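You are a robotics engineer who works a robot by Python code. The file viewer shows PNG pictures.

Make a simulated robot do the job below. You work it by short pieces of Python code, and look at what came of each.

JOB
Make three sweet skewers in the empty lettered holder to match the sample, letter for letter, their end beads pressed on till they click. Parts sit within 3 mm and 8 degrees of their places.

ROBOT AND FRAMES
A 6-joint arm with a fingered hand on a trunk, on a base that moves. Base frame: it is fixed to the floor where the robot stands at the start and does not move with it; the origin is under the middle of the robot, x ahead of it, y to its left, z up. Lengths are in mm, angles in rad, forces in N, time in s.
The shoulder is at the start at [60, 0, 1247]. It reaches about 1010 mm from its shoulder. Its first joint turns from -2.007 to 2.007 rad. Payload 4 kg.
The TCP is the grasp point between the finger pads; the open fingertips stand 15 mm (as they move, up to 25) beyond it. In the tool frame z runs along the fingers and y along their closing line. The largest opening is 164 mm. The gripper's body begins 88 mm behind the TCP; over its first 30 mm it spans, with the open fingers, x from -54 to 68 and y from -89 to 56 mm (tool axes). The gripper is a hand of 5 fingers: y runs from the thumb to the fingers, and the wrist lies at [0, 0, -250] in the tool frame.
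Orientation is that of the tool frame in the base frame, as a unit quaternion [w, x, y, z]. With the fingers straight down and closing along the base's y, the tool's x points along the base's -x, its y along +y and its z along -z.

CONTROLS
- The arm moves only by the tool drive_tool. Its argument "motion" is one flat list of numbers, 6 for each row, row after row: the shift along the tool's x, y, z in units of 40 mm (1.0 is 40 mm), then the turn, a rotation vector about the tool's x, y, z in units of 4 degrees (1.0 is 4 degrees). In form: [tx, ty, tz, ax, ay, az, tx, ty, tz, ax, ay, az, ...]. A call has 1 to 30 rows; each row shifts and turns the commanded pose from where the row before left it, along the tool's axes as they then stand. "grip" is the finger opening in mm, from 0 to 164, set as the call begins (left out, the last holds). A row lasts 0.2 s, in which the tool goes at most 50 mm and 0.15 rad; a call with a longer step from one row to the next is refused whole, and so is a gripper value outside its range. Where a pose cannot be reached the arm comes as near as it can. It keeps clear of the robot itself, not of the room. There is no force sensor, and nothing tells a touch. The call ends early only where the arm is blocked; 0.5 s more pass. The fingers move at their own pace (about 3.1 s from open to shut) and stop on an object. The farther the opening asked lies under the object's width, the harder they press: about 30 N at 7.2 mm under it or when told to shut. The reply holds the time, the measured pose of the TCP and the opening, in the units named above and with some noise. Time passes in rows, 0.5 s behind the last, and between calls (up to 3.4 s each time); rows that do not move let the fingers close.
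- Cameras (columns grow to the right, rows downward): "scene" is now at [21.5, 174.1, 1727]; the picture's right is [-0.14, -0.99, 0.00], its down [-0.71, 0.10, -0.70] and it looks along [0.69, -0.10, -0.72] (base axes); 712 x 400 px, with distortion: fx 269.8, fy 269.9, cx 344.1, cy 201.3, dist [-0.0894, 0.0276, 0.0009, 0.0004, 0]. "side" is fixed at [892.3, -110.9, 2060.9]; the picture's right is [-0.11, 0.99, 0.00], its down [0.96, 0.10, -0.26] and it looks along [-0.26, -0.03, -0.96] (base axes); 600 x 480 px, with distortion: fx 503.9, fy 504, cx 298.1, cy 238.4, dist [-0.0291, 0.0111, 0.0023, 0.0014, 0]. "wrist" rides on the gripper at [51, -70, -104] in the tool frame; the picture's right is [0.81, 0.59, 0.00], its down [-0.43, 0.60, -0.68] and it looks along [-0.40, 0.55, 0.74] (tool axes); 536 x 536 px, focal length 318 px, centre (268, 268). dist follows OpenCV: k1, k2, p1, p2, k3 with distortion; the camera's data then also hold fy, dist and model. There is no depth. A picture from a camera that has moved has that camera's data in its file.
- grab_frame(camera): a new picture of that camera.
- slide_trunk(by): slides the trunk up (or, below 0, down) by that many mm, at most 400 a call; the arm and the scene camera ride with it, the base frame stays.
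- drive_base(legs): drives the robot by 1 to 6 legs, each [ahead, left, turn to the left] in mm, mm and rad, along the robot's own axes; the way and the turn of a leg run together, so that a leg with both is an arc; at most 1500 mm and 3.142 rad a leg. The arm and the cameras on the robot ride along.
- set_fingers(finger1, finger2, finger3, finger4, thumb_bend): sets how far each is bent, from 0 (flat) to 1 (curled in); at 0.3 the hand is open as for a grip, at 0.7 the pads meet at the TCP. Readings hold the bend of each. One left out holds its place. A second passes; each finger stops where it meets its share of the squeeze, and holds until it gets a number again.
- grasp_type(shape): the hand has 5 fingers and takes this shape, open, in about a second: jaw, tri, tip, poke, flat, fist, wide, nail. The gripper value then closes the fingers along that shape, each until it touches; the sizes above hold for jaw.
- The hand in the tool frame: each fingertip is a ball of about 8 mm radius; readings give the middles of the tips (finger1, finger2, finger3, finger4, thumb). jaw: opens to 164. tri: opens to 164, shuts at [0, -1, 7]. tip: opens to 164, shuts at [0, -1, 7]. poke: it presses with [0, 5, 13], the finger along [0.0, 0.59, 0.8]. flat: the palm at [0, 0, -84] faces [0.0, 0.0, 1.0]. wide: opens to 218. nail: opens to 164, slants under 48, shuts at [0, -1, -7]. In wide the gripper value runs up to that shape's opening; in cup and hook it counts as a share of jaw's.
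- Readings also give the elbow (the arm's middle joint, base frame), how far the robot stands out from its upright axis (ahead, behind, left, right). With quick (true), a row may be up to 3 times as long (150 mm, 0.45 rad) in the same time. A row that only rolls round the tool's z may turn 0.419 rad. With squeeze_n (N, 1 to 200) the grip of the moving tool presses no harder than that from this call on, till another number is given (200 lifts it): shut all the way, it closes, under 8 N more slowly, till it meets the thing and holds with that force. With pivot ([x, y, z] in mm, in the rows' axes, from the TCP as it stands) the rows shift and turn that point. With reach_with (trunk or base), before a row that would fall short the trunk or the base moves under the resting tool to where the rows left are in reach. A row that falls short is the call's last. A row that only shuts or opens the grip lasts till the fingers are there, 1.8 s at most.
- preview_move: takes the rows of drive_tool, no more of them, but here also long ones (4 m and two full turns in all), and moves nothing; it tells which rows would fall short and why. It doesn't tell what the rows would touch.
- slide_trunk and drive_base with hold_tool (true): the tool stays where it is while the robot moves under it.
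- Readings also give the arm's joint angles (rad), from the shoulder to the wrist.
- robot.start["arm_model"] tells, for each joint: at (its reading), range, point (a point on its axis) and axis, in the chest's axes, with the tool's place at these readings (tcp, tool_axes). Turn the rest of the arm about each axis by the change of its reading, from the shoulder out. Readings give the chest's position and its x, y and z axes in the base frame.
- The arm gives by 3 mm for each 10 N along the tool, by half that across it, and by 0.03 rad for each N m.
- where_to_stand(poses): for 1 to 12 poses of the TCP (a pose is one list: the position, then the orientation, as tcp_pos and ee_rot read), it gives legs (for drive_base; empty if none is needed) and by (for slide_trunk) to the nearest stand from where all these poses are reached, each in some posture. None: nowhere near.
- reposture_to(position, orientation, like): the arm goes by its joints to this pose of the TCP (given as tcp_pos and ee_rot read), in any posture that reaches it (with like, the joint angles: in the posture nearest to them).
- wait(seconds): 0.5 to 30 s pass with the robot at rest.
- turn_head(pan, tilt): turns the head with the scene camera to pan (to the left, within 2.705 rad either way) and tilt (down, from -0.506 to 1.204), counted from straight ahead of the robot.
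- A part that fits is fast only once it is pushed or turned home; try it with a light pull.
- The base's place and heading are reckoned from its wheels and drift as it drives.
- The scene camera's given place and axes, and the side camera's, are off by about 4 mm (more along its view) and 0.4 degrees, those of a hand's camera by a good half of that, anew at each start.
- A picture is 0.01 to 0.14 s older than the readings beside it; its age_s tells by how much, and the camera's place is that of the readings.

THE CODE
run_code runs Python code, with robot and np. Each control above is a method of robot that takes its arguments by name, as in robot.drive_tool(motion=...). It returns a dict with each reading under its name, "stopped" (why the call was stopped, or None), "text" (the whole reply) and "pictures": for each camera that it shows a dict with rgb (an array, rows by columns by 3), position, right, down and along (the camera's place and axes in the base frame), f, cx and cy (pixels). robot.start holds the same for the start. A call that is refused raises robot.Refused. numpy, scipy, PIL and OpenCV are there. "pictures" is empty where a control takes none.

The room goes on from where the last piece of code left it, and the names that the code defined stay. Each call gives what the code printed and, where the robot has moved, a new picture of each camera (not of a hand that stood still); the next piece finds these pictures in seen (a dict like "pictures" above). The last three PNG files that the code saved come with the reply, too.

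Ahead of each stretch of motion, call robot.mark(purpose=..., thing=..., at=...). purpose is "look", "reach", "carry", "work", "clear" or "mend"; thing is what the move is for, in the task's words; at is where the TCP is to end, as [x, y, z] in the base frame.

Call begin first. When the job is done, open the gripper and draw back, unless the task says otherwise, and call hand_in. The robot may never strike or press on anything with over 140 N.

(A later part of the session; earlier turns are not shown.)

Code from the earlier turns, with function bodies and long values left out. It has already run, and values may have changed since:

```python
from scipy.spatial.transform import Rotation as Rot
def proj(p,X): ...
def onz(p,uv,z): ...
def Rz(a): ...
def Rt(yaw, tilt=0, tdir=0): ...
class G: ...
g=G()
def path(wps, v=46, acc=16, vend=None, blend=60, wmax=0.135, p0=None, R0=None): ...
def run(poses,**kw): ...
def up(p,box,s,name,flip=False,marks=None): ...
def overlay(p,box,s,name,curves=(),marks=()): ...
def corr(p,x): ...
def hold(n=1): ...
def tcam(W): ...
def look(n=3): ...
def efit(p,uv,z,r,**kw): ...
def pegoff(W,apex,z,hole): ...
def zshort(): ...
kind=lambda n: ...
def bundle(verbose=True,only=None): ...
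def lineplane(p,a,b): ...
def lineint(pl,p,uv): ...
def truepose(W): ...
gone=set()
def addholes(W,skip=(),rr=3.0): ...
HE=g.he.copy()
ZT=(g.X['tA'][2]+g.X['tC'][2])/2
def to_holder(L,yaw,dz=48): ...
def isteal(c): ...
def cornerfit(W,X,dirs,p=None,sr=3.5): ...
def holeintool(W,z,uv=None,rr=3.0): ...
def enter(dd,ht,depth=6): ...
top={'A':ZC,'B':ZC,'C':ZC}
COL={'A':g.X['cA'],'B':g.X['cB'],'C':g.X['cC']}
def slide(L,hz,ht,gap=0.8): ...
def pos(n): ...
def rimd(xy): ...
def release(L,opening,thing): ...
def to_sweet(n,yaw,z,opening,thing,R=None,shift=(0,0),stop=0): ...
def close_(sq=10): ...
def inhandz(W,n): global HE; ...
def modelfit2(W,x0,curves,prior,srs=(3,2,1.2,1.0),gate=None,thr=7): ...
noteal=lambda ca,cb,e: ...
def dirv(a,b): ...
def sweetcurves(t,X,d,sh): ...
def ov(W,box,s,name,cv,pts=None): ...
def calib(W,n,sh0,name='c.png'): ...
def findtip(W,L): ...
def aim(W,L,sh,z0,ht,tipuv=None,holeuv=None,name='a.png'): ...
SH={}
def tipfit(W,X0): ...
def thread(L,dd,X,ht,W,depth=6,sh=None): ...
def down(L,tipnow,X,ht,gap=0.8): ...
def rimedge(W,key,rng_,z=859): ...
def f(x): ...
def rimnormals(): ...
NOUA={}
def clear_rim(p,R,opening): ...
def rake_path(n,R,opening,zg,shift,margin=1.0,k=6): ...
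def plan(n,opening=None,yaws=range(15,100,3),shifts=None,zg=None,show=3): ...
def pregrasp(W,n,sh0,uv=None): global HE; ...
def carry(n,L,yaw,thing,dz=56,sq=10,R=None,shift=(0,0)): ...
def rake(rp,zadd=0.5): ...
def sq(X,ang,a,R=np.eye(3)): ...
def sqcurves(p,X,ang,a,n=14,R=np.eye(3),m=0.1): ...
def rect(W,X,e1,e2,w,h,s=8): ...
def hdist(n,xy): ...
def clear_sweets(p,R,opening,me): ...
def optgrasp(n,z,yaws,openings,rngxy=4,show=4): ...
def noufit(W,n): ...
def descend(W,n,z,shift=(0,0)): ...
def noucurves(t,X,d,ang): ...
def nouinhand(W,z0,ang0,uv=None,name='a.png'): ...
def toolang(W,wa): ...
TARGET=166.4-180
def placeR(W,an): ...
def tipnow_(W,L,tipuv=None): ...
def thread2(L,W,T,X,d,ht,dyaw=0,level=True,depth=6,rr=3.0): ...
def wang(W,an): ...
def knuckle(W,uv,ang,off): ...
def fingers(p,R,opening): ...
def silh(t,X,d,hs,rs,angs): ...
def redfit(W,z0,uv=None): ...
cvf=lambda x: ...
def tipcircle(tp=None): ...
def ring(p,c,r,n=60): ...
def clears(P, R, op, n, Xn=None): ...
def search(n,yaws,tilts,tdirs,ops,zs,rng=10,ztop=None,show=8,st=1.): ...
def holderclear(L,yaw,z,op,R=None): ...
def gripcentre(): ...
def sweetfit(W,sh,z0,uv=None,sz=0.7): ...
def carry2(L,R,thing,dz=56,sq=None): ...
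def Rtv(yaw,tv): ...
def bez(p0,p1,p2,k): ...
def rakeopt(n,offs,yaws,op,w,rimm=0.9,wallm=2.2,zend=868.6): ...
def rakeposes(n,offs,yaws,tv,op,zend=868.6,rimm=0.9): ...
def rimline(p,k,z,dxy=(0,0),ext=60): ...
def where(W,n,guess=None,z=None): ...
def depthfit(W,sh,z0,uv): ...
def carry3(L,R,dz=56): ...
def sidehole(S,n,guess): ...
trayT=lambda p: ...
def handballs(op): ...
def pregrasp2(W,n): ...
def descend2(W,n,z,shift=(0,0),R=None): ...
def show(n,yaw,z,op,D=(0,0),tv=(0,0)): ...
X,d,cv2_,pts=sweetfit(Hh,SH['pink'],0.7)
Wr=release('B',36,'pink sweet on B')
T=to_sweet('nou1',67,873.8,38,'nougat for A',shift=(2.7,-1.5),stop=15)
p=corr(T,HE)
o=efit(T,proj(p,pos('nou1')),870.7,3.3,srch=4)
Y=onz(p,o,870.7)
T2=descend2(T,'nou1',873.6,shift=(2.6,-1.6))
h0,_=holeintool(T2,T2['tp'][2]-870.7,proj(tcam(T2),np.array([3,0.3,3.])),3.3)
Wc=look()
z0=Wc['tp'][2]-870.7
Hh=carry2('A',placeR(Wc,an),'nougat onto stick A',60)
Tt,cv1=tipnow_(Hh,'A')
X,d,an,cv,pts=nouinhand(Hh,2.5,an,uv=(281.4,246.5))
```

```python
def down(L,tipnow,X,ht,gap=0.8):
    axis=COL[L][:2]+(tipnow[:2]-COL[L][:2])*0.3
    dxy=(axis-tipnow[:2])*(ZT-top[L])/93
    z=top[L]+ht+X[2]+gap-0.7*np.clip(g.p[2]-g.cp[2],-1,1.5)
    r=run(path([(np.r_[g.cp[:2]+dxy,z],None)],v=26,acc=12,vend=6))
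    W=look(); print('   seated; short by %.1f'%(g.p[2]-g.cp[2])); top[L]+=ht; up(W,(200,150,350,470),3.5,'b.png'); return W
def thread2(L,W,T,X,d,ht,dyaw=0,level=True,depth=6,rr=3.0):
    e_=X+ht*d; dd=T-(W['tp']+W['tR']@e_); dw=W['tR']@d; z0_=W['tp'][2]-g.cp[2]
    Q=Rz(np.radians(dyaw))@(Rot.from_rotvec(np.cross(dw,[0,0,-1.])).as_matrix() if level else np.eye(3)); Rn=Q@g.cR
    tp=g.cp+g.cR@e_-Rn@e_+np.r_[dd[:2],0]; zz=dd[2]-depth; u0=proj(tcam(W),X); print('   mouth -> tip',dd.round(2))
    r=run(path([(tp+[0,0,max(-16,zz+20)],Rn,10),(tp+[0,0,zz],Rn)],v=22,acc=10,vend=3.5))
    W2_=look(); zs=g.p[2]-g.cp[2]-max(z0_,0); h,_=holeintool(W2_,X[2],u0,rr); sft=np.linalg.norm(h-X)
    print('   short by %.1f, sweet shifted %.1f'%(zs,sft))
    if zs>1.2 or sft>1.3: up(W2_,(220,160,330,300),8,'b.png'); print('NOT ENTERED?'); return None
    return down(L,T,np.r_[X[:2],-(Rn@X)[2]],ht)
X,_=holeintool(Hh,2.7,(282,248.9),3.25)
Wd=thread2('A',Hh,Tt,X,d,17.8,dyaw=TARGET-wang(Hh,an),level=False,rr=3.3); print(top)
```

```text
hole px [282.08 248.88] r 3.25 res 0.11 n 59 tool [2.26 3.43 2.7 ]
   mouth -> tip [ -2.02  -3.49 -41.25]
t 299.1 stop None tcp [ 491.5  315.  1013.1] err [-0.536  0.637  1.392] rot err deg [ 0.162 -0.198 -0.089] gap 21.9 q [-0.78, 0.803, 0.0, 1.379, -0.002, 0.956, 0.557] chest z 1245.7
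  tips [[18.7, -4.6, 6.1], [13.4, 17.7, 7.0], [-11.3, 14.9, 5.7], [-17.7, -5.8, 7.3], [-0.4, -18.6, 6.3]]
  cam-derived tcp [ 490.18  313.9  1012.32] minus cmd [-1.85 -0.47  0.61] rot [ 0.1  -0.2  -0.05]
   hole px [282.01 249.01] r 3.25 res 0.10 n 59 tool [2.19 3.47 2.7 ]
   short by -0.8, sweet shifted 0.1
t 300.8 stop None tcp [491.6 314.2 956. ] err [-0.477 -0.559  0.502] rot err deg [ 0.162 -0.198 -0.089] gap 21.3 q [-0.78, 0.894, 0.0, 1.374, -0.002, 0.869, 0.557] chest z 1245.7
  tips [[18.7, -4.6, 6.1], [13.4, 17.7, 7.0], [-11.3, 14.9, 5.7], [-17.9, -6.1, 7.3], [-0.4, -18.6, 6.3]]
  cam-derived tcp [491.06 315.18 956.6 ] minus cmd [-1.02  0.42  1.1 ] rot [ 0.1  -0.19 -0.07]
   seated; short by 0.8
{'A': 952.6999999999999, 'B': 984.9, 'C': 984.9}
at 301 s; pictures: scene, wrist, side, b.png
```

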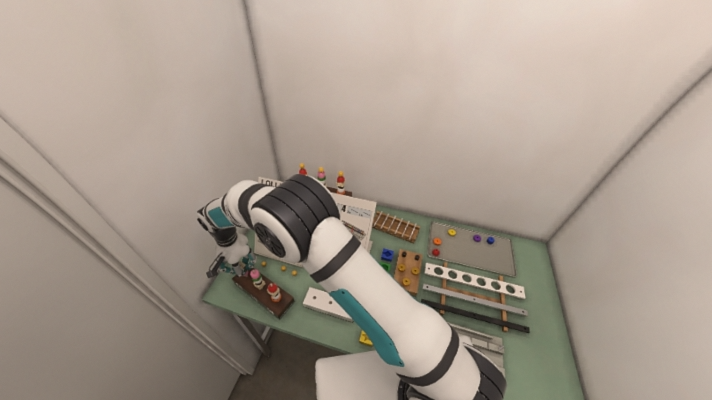

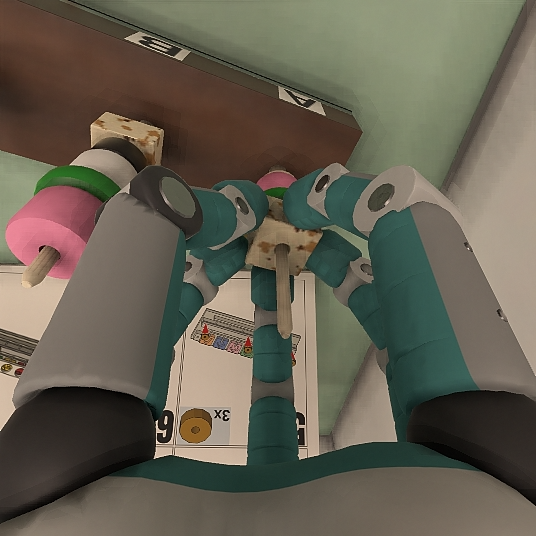

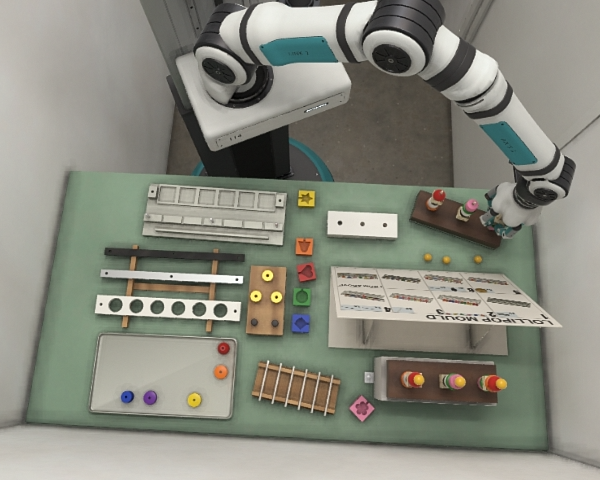

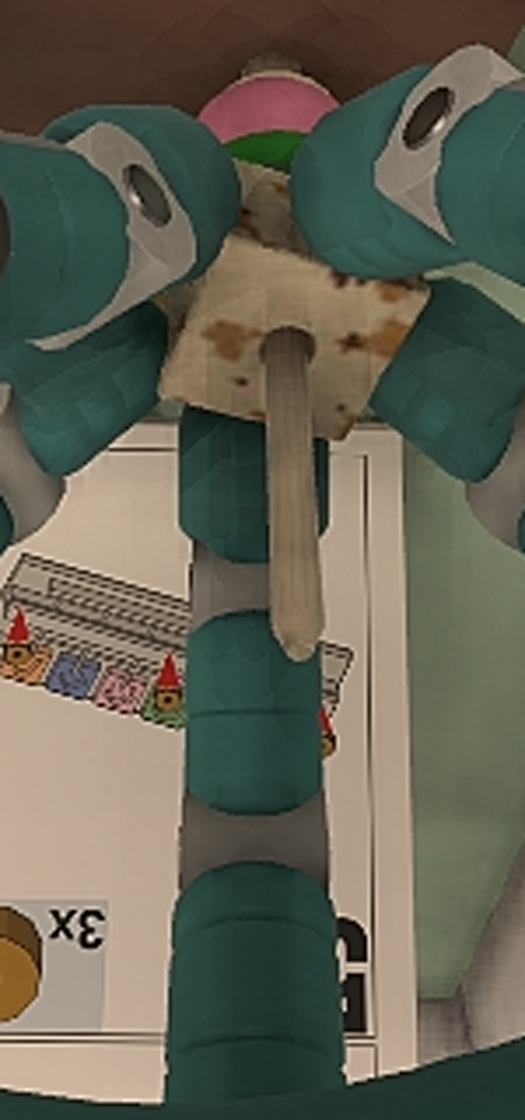

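```python
print(rimd(pos('orange2')[:2]),rimd(pos('red1')[:2]),pos('orange2'),pos('red1'))
res=search('orange2',range(16,100,3),[0],[0],[35,37,39,41,43],[870],rng=5,st=0.5,show=10)
gone.add('orange2'); res=search('red1',range(16,100,3),[0,3,6],[139,94,184],[33,36,39,42],[870,872,874],rng=6,st=1,show=10); gone.discard('orange2')
```

```text
[ 78.526  99.483 294.055  31.394] [ 25.35  152.656 297.117  28.753] [ 900.333 -284.173  862.97 ] [ 847.129 -285.495  872.649]
(1.55, 22, 0, 0, 43, 870, [0.0, -5.0], {'me': 2.4, 'nb': 2.2, 'rim': 1.5, 'wall': 65.2, 'floor': 0.2, 'zb': [861.8, 861.8, 861.8, 861.8, 861.8]})
(1.55, 94, 0, 0, 43, 870, [0.0, -5.0], {'me': 2.4, 'nb': 2.2, 'rim': 1.5, 'wall': 65.2, 'floor': 0.2, 'zb': [861.8, 861.8, 861.8, 861.8, 861.8]})
(1.53, 22, 0, 0, 41, 870, [0.5, -4.0], {'me': 2.2, 'nb': 1.8, 'rim': 1.3, 'wall': 65.6, 'floor': 0.2, 'zb': [861.8, 861.8, 861.8, 861.8, 861.8]})
(1.53, 94, 0, 0, 41, 870, [0.5, -4.0], {'me': 2.2, 'nb': 1.8, 'rim': 1.3, 'wall': 65.6, 'floor': 0.2, 'zb': [861.8, 861.8, 861.8, 861.8, 861.8]})
(1.32, 25, 0, 0, 41, 870, [0.5, -4.5], {'me': 1.9, 'nb': 4.1, 'rim': 1.2, 'wall': 64.8, 'floor': 0.2, 'zb': [861.8, 861.8, 861.8, 861.8, 861.8]})
(1.32, 97, 0, 0, 41, 870, [0.5, -4.5], {'me': 1.9, 'nb': 4.1, 'rim': 1.2, 'wall': 64.8, 'floor': 0.2, 'zb': [861.8, 861.8, 861.8, 861.8, 861.8]})
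(1.29, 22, 0, 0, 39, 870, [0.5, -3.0], {'me': 1.9, 'nb': 1.4, 'rim': 1.2, 'wall': 66.5, 'floor': 0.2, 'zb': [861.8, 861.8, 861.8, 861.8, 861.8]})
(1.29, 94, 0, 0, 39, 870, [0.5, -3.0], {'me': 1.9, 'nb': 1.4, 'rim': 1.2, 'wall': 66.5, 'floor': 0.2, 'zb': [861.8, 861.8, 861.8, 861.8, 861.8]})
(1.19, 25, 0, 0, 39, 870, [0.5, -3.5], {'me': 1.7, 'nb': 3.5, 'rim': 1.0, 'wall': 65.7, 'floor': 0.2, 'zb': [861.8, 861.8, 861.8, 861.8, 861.8]})
(1.19, 97, 0, 0, 39, 870, [0.5, -3.5], {'me': 1.7, 'nb': 3.5, 'rim': 1.0, 'wall': 65.7, 'floor': 0.2, 'zb': [861.8, 861.8, 861.8, 861.8, 861.8]})
(0.82, 85, 6, 139, 42, 874, [-4.0, -4.0], {'me': 1.7, 'nb': 20.0, 'rim': 1.0, 'wall': 114.9, 'floor': 1.4, 'zb': [867.6, 868.7, 865.8, 863.0, 864.1]})
(0.69, 16, 6, 139, 42, 874, [-4.0, -4.0], {'me': 1.7, 'nb': 20.0, 'rim': 0.9, 'wall': 114.9, 'floor': 1.4, 'zb': [868.8, 866.0, 863.0, 863.9, 867.5]})
(0.69, 88, 6, 139, 42, 874, [-4.0, -4.0], {'me': 1.7, 'nb': 20.0, 'rim': 0.9, 'wall': 114.9, 'floor': 1.4, 'zb': [867.5, 868.8, 866.0, 863.0, 863.9]})
(0.65, 79, 6, 139, 42, 874, [-3.0, -5.0], {'me': 1.7, 'nb': 20.0, 'rim': 0.8, 'wall': 114.0, 'floor': 1.3, 'zb': [867.9, 868.6, 865.5, 862.9, 864.3]})
(0.63, 82, 6, 139, 42, 874, [-3.0, -5.0], {'me': 1.6, 'nb': 20.0, 'rim': 0.8, 'wall': 114.0, 'floor': 1.3, 'zb': [867.8, 868.7, 865.7, 862.9, 864.2]})
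(0.6, 16, 6, 184, 42, 874, [-2.0, -5.0], {'me': 2.0, 'nb': 20.0, 'rim': 0.8, 'wall': 105.6, 'floor': 1.5, 'zb': [867.4, 863.8, 863.1, 866.2, 868.8]})
(0.6, 88, 6, 184, 42, 874, [-2.0, -5.0], {'me': 2.0, 'nb': 20.0, 'rim': 0.8, 'wall': 105.6, 'floor': 1.5, 'zb': [868.8, 867.4, 863.8, 863.1, 866.2]})
(0.59, 85, 6, 184, 42, 874, [-1.0, -6.0], {'me': 2.1, 'nb': 20.0, 'rim': 0.8, 'wall': 104.6, 'floor': 1.5, 'zb': [868.8, 867.2, 863.7, 863.1, 866.3]})
(0.52, 73, 6, 139, 42, 874, [-3.0, -6.0], {'me': 1.4, 'nb': 20.0, 'rim': 0.7, 'wall': 114.0, 'floor': 1.2, 'zb': [868.1, 868.5, 865.2, 862.8, 864.6]})
(0.43, 76, 6, 139, 42, 874, [-3.0, -6.0], {'me': 1.2, 'nb': 20.0, 'rim': 1.0, 'wall': 114.0, 'floor': 1.3, 'zb': [868.0, 868.5, 865.4, 862.9, 864.5]})
at 301 s; pictures: none, as the robot has not moved
```

```python
Wr=release('A',42,'nougat on A')
T=to_sweet('orange2',24,870.2,41,'orange disc for A',shift=(0.5,-4.3),stop=13)
h=pregrasp2(T,'orange2')
up(T,(150,110,400,360),4,'a.png'); up(Wr,(60,20,380,300),3,'b.png')
overlay(T,(0,0,536,400),2,'c.png',[rimline(corr(T,HE),k,860) for k in 'nl'])
```

```text
t 303.2 stop None tcp [ 492.4  313.1 1034. ] err [ 0.323 -1.659  0.   ] rot err deg [ 0.162 -0.198 -0.089] gap 41.9 q [-0.78, 0.77, 0.0, 1.372, -0.002, 0.993, 0.557] chest z 1245.6
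  tips [[27.8, -9.3, 5.9], [16.8, 23.7, 7.4], [-17.2, 23.1, 7.0], [-28.5, -8.6, 7.2], [0.3, -28.6, 6.8]]
  cam-derived tcp [ 491.69  314.87 1036.36] minus cmd [-0.39  0.12  2.36] rot [ 0.21 -0.15 -0.06]
t 308.9 stop None tcp [ 901.3 -288.2  882.9] err [-1.333 -1.227 -0.3  ] rot err deg [ 0.255 -0.029  0.24 ] gap 41.1 q [0.485, 0.937, 0.0, 1.525, 0.007, 0.677, -0.414] chest z 1245.7
  tips [[27.8, -9.3, 5.9], [15.9, 22.7, 7.0], [-17.2, 23.1, 7.0], [-27.1, -9.2, 5.5], [-0.4, -27.6, 6.5]]
  cam-derived tcp [ 901.6  -288.58  884.33] minus cmd [-1.04 -1.6   1.13] rot [ 0.23 -0.07  0.12]
   efit [279.87 219.85] r 2.95 res 0.11 n 59
    orange2 [ 901.2 -284.8  862.9] moved [ 0.8 -0.7]
   in tool [ 3.3  1.1 20.7] tcp-cmd [-1.2 -1.4  0.4]
at 309 s; pictures: scene, wrist, side, a.png, b.png, c.png
```

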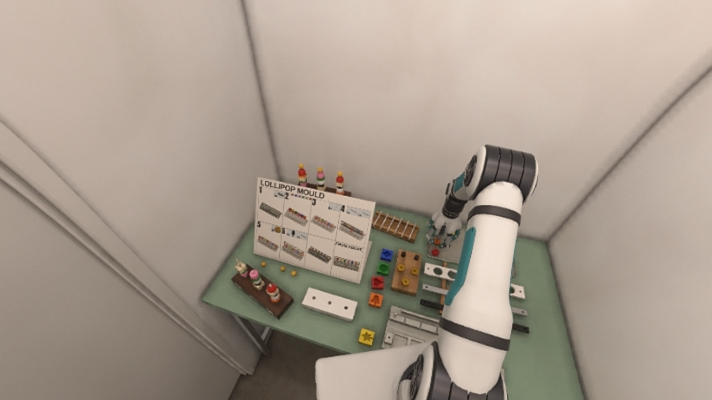

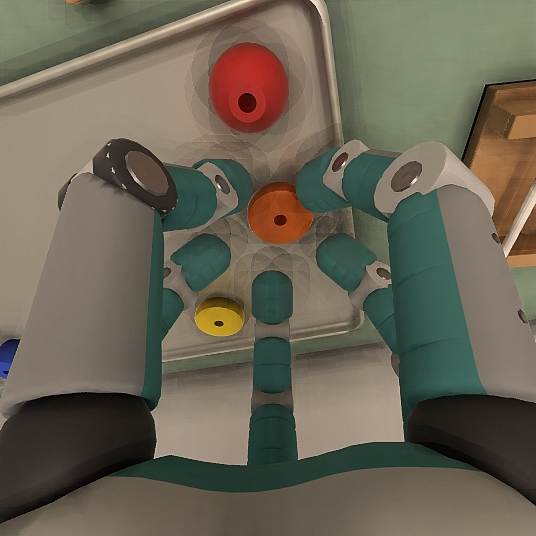

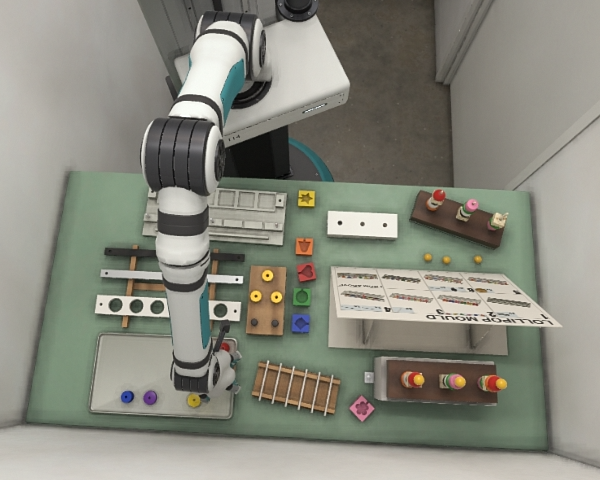

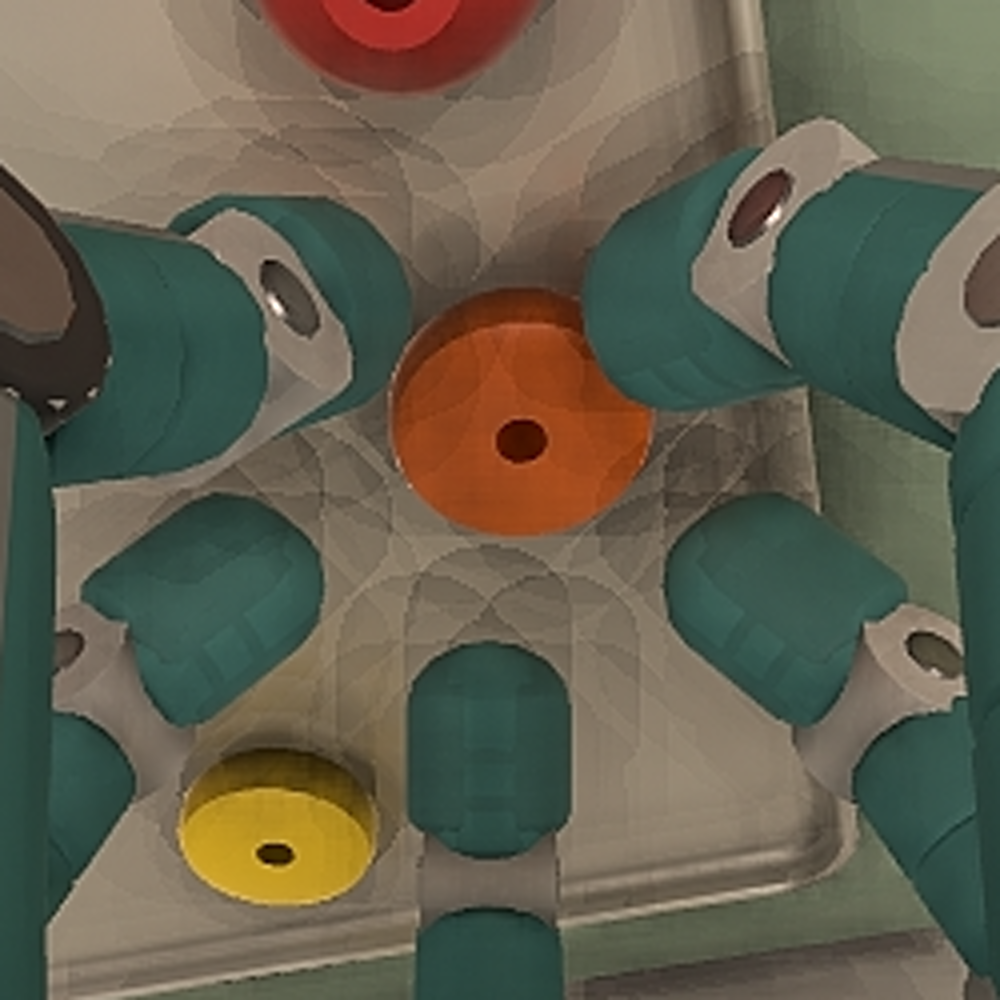

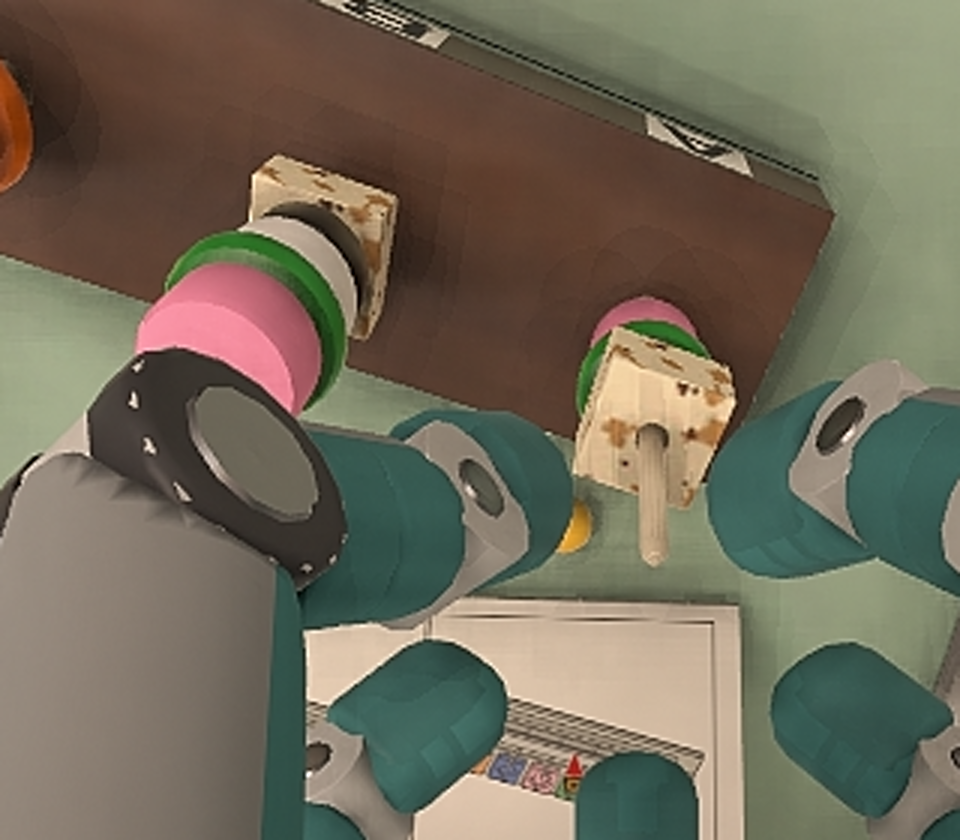

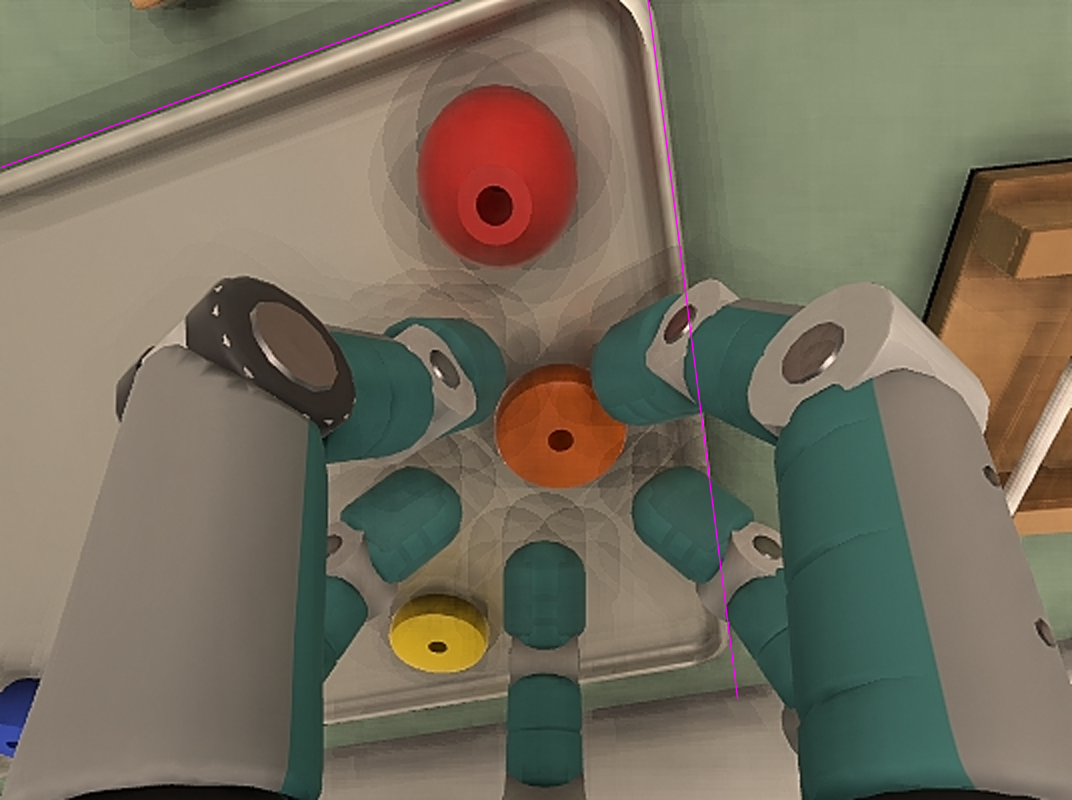

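```python
Yr=where(T,'red1'); Tor=T
T2=descend2(T,'orange2',869.9,shift=(0.5,-4.3))
x,cv,pts=depthfit(T2,SH['green'],T2['tp'][2]-862.9,proj(tcam(T2),np.array([4,1.3,7.])))
assert x[2]<8.0 and np.linalg.norm(x[:2])<5.6
r=run(hold(2),grip=0,squeeze_n=10); Wc=look(); gone.add('orange2')
X,d,cv2_,pts=sweetfit(Wc,SH['green'],x[2]+0.3); ov(Wc,(220,180,330,290),8,'a.png',cv2_,pts)
```

```text
efit [246.77 102.64] r 2.95 res 0.10 n 59
    red1 [ 847.5 -286.4  873. ] moved [ 0.4 -0.9]
t 309.8 stop None tcp [ 902.2 -288.8  871.2] err [-0.638 -1.068  0.8  ] rot err deg [ 0.255 -0.029  0.24 ] gap 41.1 q [0.487, 0.963, 0.0, 1.513, 0.007, 0.663, -0.415] chest z 1245.7
  tips [[27.8, -9.3, 5.9], [15.9, 22.7, 7.0], [-17.2, 23.1, 7.0], [-27.1, -9.2, 5.5], [-0.4, -27.6, 6.5]]
  cam-derived tcp [ 901.63 -289.05  871.5 ] minus cmd [-1.2  -1.32  1.1 ] rot [0.25 0.02 0.1 ]
   hole px [282.29 233.87] r 2.97 res 0.09 n 59 tool [4.5  0.61 8.45]
   top in tool [4.66 0.35 8.01] -> tcp z 870.9 read 871.3 res 0.12 n 136
Traceback (most recent call last):
  File "code138", line 4, in <module>
    assert x[2]<8.0 and np.linalg.norm(x[:2])<5.6
           ^^^^^^^^^^^^^^^^^^^^^^^^^^^^^^^^^^^^^^
AssertionError
at 310 s; pictures: scene, wrist, side
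```

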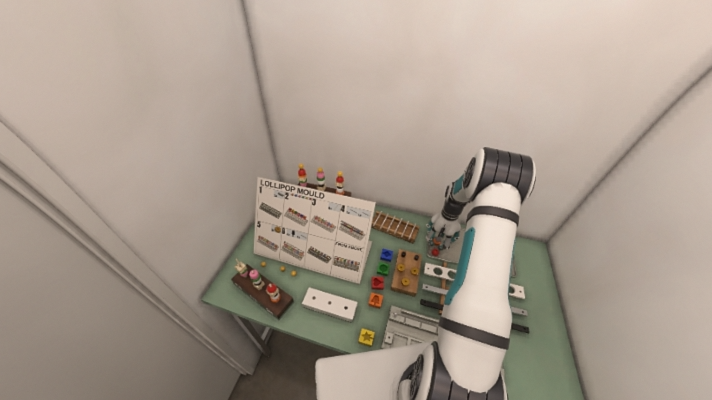

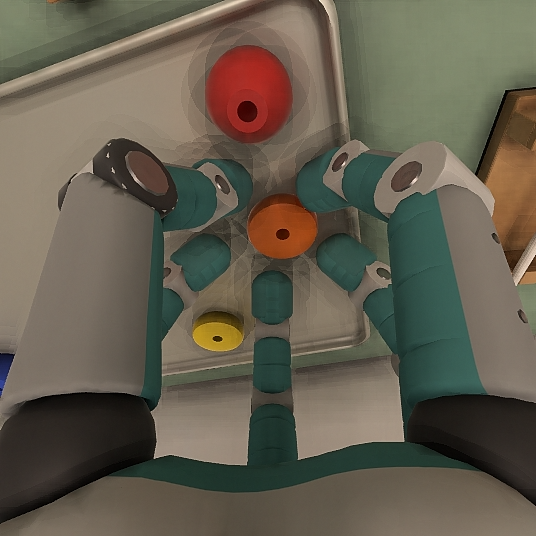

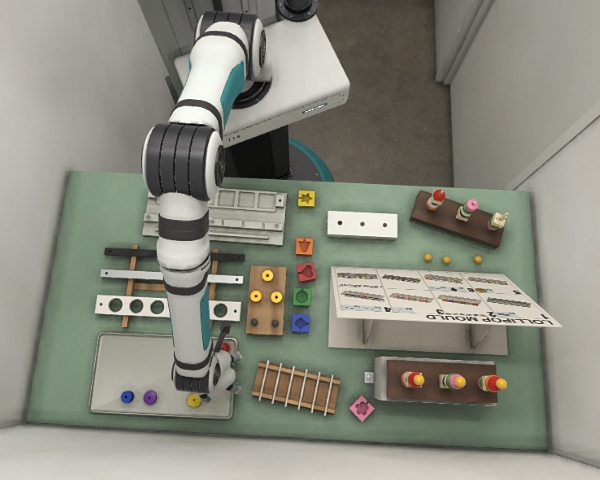

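```python
r=run([(g.cp+[-0.3,0.3,-1.3],g.cR)])
r=run(hold(2),grip=0,squeeze_n=10); Wc=look(); gone.add('orange2')
X,d,cv2_,pts=sweetfit(Wc,SH['green'],7.3); ov(Wc,(220,180,330,290),8,'a.png',cv2_,pts)
```

```text
t 310.4 stop None tcp [ 900.8 -287.8  870.9] err [-1.738 -0.368  1.8  ] rot err deg [ 0.317  0.067 -0.014] gap 41.1 q [0.485, 0.963, 0.0, 1.517, 0.007, 0.66, -0.414] chest z 1245.7
  tips [[27.8, -9.3, 5.9], [15.9, 22.7, 7.0], [-17.2, 23.1, 7.0], [-27.1, -9.2, 5.5], [-0.4, -27.6, 6.5]]
t 311.3 stop None tcp [ 901.2 -287.3  869.7] err [-1.338  0.132  0.6  ] rot err deg [ 0.255 -0.029  0.24 ] gap 24.6 q [0.485, 0.962, 0.0, 1.517, 0.009, 0.66, -0.414] chest z 1245.7
  tips [[22.0, -7.1, 6.7], [13.0, 18.8, 6.8], [-12.0, 16.7, 7.2], [-19.4, -6.3, 5.2], [-0.4, -21.0, 6.8]]
  cam-derived tcp [ 901.89 -286.7   870.78] minus cmd [-0.64  0.74  1.68] rot [ 0.28 -0.11  0.18]
   hole px [276.06 238.57] r 2.87 res 0.10 n 59 tool [1.38 0.39 7.3 ]
   sweet top [1.21 0.6  7.55] tilt deg [-0.1 -0.1] res 0.17 n 114 centre [0.6 0.2 6.5]
at 311 s; pictures: scene, wrist, side, a.png
```

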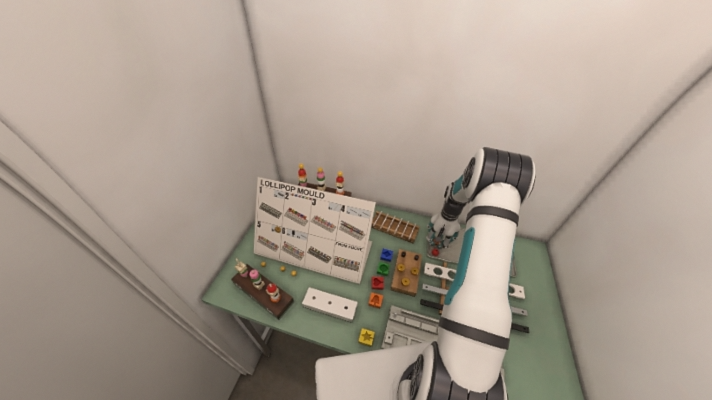

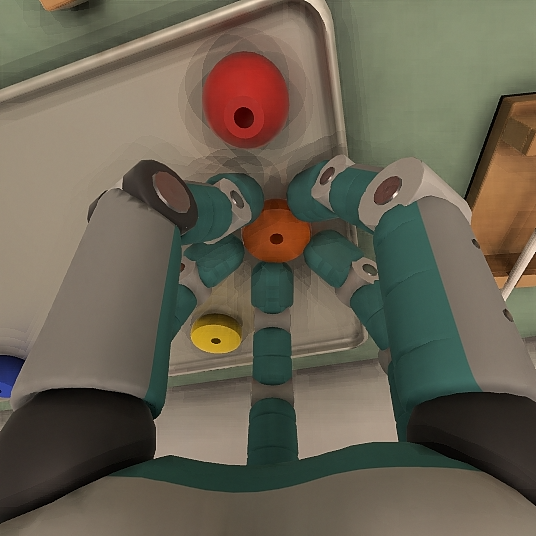

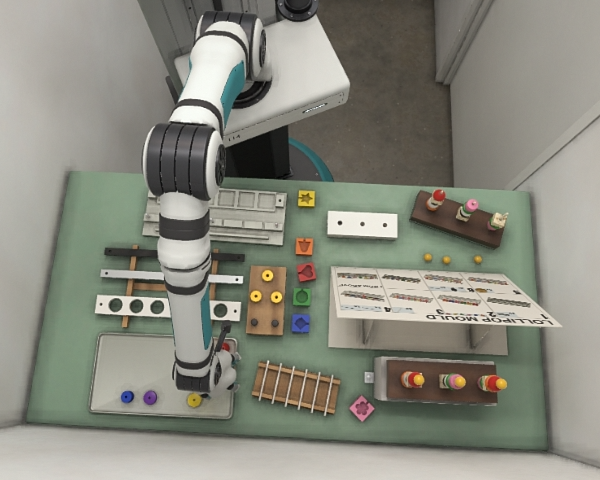

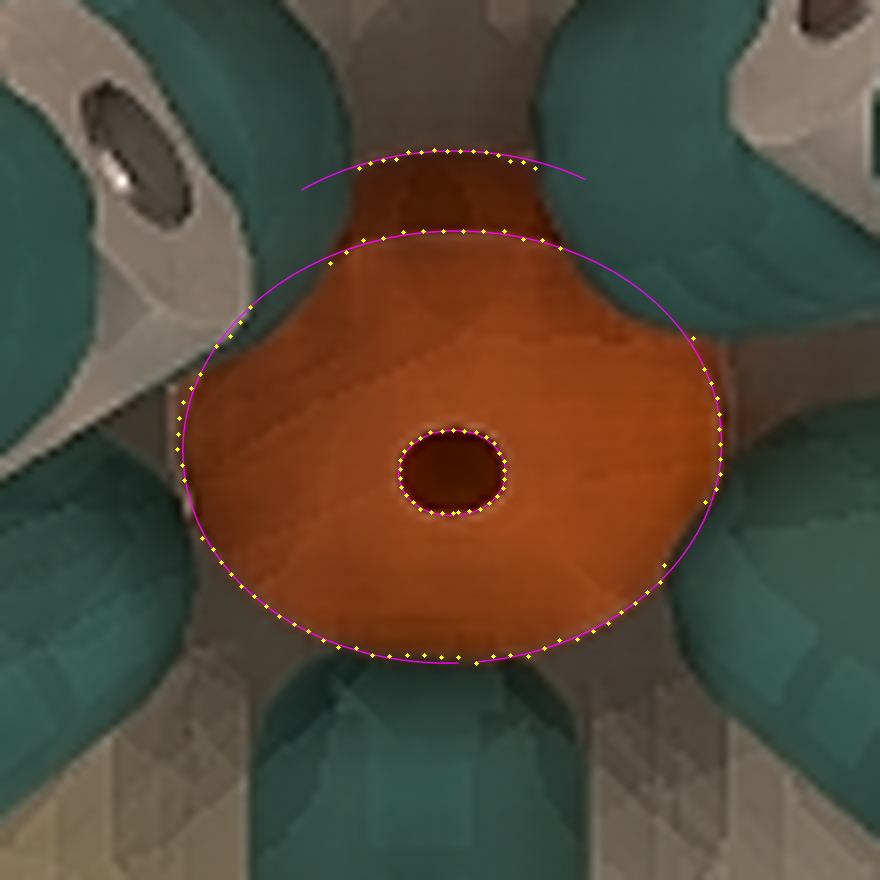

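```python
Hh=carry2('A',Rt(42),'orange disc onto stick A',55)
Tt,cv1=tipnow_(Hh,'A'); X,d,cv2_,pts=sweetfit(Hh,SH['green'],7.3,uv=(276,239))
print((Tt-(Hh['tp']+Hh['tR']@(X+10*d))).round(2),Tt); ov(Hh,(220,160,330,300),8,'a.png',cv1+cv2_,pts)
```

```text
t 316.8 stop None tcp [ 494.4  318.3 1054.7] err [0.261 0.471 0.746] rot err deg [ 0.047  0.105 -0.053] gap 25.7 q [-0.777, 0.752, 0.0, 1.347, 0.002, 1.038, 0.543] chest z 1246.4
  tips [[19.6, -7.1, 5.4], [12.3, 16.8, 5.9], [-11.5, 13.9, 5.9], [-17.4, -5.0, 6.1], [-0.2, -19.2, 6.1]]
  cam-derived tcp [ 493.28  317.39 1055.95] minus cmd [-0.86 -0.44  1.99] rot [ 0.08  0.04 -0.12]
   tip px [272.85 181.26] shift from guess [-0.07 -0.09 -0.03  0.  ] res 0.10 n 35/36
   hole px [276.44 238.09] r 2.92 res 0.09 n 59 tool [1.65 0.27 7.3 ]
   sweet top [1.71 0.2  7.12] tilt deg [ 0.6 -1.3] res 0.17 n 77 centre [ 0.6 -0.1  5.9]
[ -0.61  -1.03 -39.33] [491.98  318.169 998.878]
at 317 s; pictures: scene, wrist, side, a.png
```

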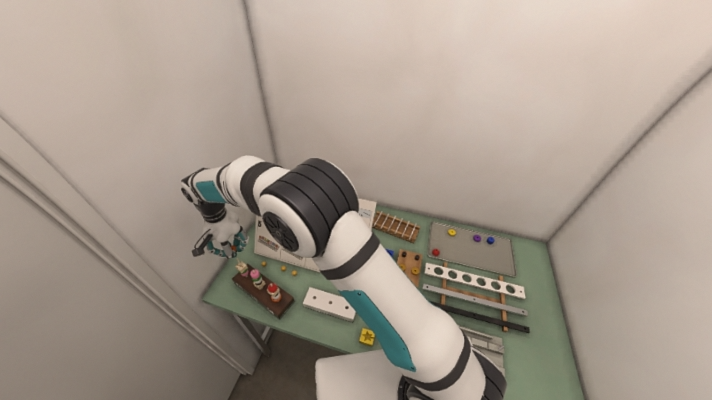

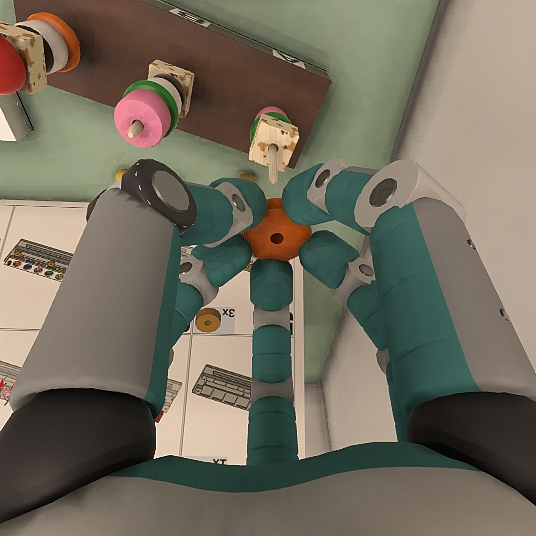

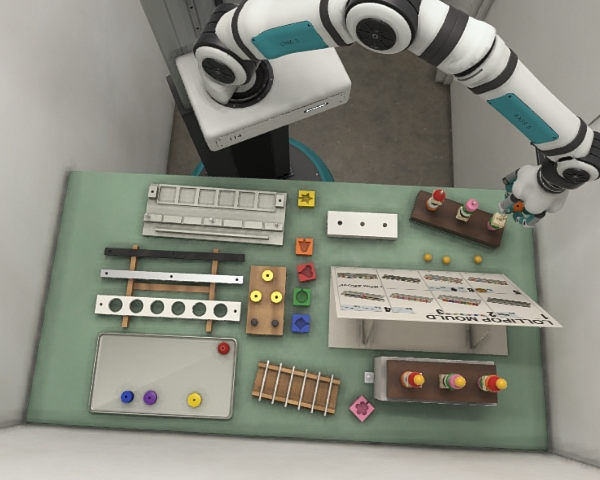

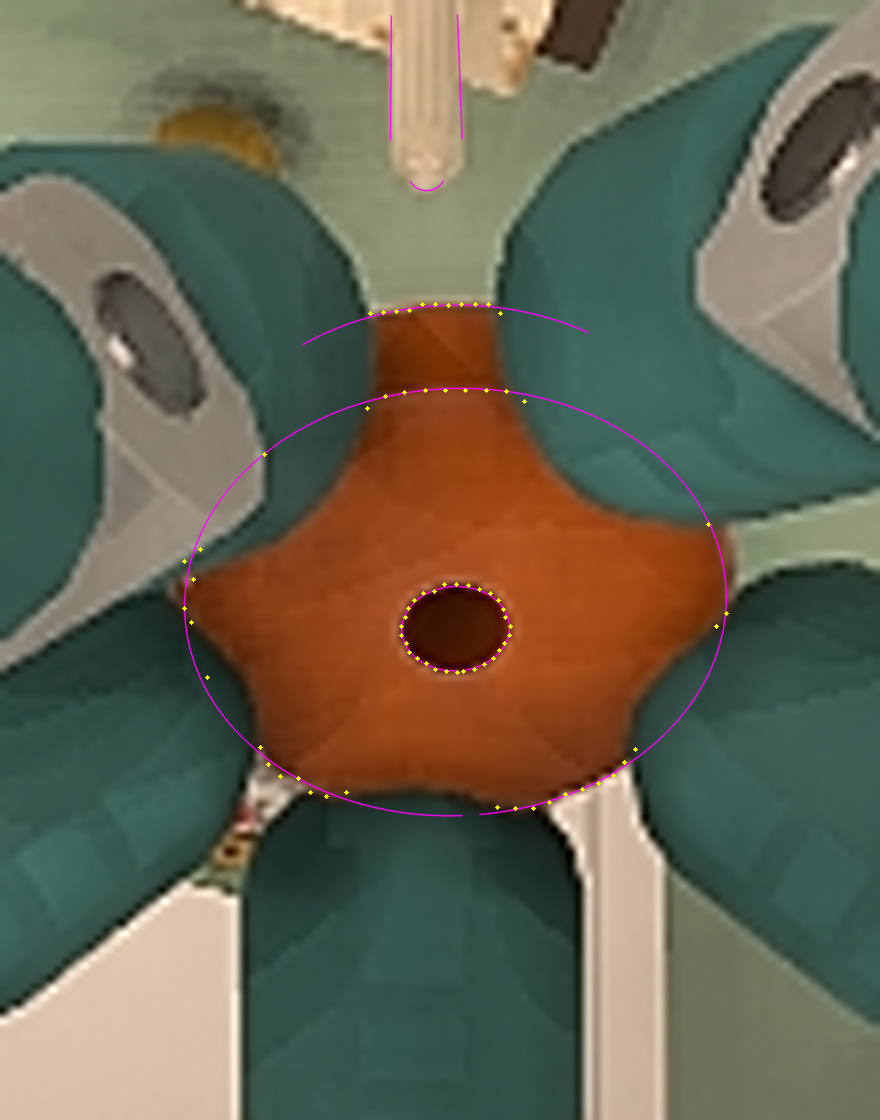

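```python
down.__defaults__=(1.7,)
Wd=thread2('A',Hh,Tt,X,d,10,level=False,rr=2.9); print(top)
down.__defaults__=(0.8,)
g.X['red1']=Yr
p=corr(Tor,HE)
# near and left rim edges as seen beside red1
for k,uvs in {'n_out':[(50,79),(150,34)],'n_in':[(50,87.5),(150,43)],'l_out':[(331,50),(338,110)],'l_in':[(322,50),(330,110)]}.items():
    print(k,[rimd(onz(p,uv,860)[:2])[[0,3]].round(1) for uv in uvs])
up(Tor,(130,0,370,150),4,'a.png',marks=[(150,34),(150,43),(331,50),(322,50),(338,110),(330,110)]); print(rimd(Yr[:2]))
```

```text
mouth -> tip [ -0.61  -1.03 -39.33]
t 318.4 stop None tcp [ 493.   316.6 1010.6] err [-0.529 -0.204  1.974] rot err deg [ 0.     0.    -0.053] gap 24.0 q [-0.777, 0.815, 0.0, 1.361, 0.002, 0.962, 0.545] chest z 1246.4
  tips [[19.6, -7.1, 5.4], [11.2, 16.8, 5.4], [-11.5, 13.9, 5.9], [-17.1, -6.3, 6.3], [-0.5, -18.6, 6.6]]
  cam-derived tcp [ 492.66  316.26 1010.01] minus cmd [-0.86 -0.54  1.38] rot [-0.   -0.01 -0.11]
   hole px [275.96 238.01] r 2.88 res 0.13 n 55 tool [1.59 0.   7.12]
   short by 0.3, sweet shifted 0.2
t 319.9 stop None tcp [493.9 316.8 971.6] err [0.059 0.015 1.125] rot err deg [ 0.     0.    -0.053] gap 24.9 q [-0.778, 0.876, 0.0, 1.36, 0.002, 0.902, 0.545] chest z 1246.4
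  tips [[19.6, -7.1, 5.4], [11.2, 16.8, 5.4], [-11.4, 13.8, 6.3], [-17.1, -6.3, 6.3], [0.0, -19.0, 6.4]]
  cam-derived tcp [493.23 316.6  971.59] minus cmd [-0.61 -0.18  1.12] rot [ 0.09  0.01 -0.13]
   seated; short by 1.1
{'A': 962.6999999999999, 'B': 984.9, 'C': 984.9}
n_out [array([ 3.6, 94.2]), array([ 1.5, 54.6])]
n_in [array([ 5.7, 96.1]), array([ 3.6, 55.8])]
l_out [array([21.1, -0.3]), array([40.2, -0.1])]
l_in [array([20.3,  2.5]), array([39.4,  2.7])]
[ 25.661 152.346 296.222  29.646]
at 320 s; pictures: scene, wrist, side, b.png, a.png
```

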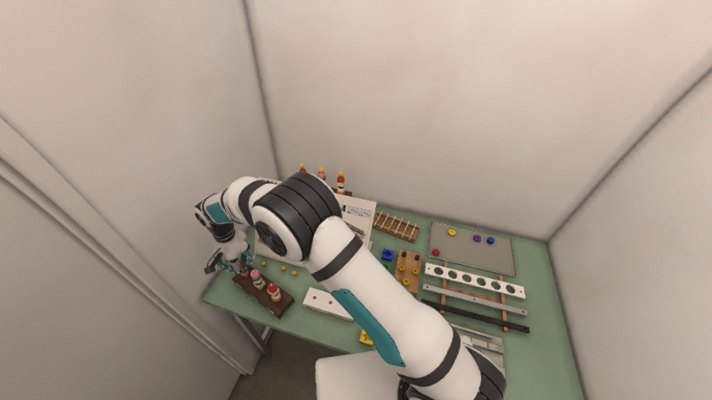

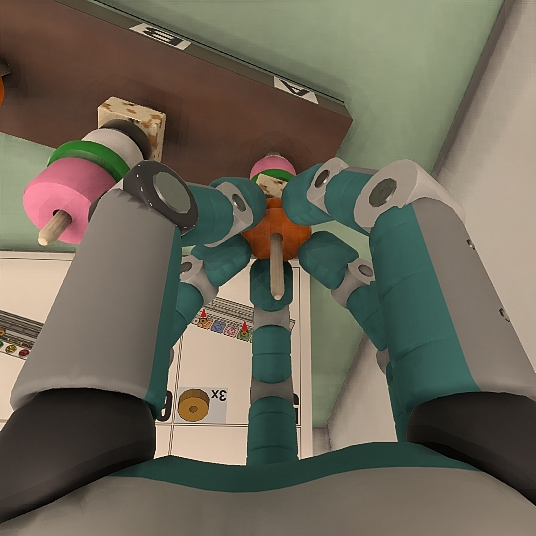

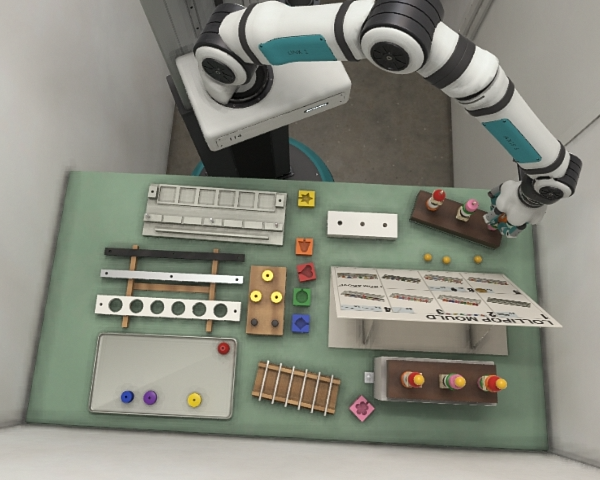

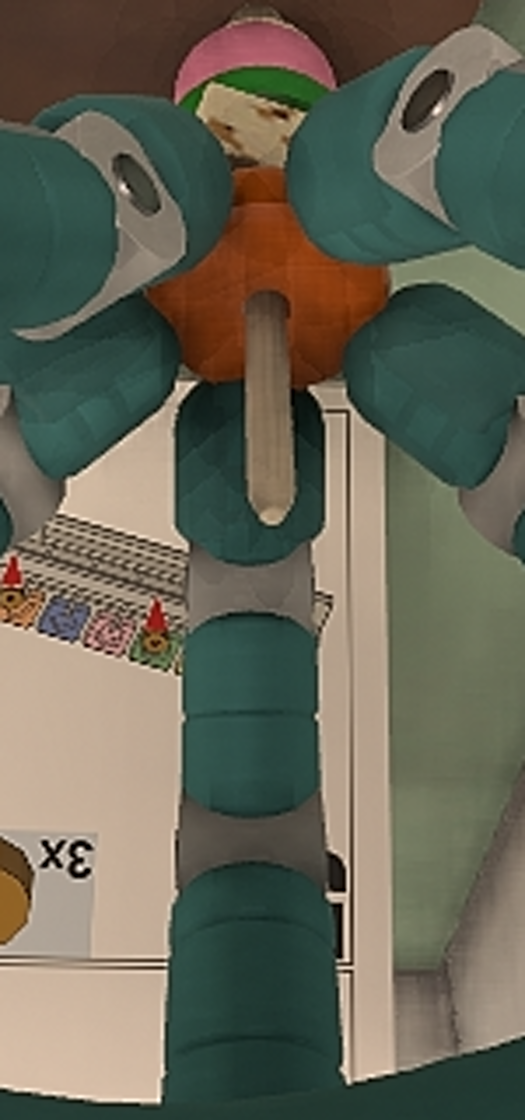

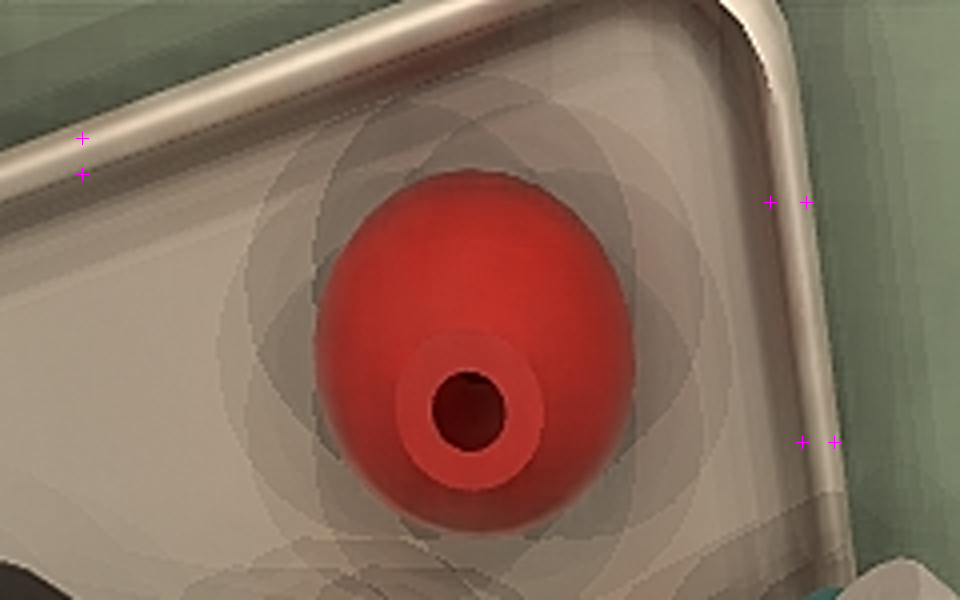

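```python
Wr=release('A',40,'orange disc on A')
T=to_sweet('red1',40,879.0,27,'red sweet for A',shift=(0,0),stop=7)
h=pregrasp2(T,'red1')
up(T,(150,110,400,360),4,'a.png'); up(Wr,(60,20,380,300),3,'b.png')
```

```text
t 322.3 stop None tcp [ 494.2  316.2 1034.3] err [ 0.359 -0.585  0.3  ] rot err deg [ 0.151  0.058 -0.053] gap 40.2 q [-0.777, 0.777, 0.0, 1.36, 0.002, 1.0, 0.545] chest z 1246.3
  tips [[26.1, -8.1, 7.8], [16.7, 22.0, 6.3], [-16.1, 22.3, 5.7], [-26.5, -8.7, 6.4], [-0.4, -28.1, 6.9]]
  cam-derived tcp [ 492.91  317.45 1035.97] minus cmd [-0.93  0.67  1.97] rot [ 0.1  -0.03 -0.11]
t 327.8 stop None tcp [ 847.  -286.7  884.1] err [-2.298 -1.837 -1.9  ] rot err deg [ 0.104 -0.048 -0.055] gap 27.5 q [0.48, 0.831, 0.0, 1.742, 0.007, 0.565, -0.684] chest z 1246.7
  tips [[20.4, -6.3, 7.1], [13.5, 17.1, 5.8], [-13.1, 18.4, 6.4], [-20.8, -7.5, 6.4], [0.9, -21.8, 7.7]]
  cam-derived tcp [ 847.86 -286.18  885.42] minus cmd [-1.43 -1.32 -0.58] rot [ 0.03 -0.08 -0.04]
   efit [273.15 231.09] r 2.92 res 0.08 n 59
    red1 [ 846.2 -286.4  873. ] moved [-1.3 -0. ]
   in tool [ 0.8 -0.9 11.8] tcp-cmd [-1.9 -1.6 -1.2]
at 328 s; pictures: scene, wrist, side, a.png, b.png
```

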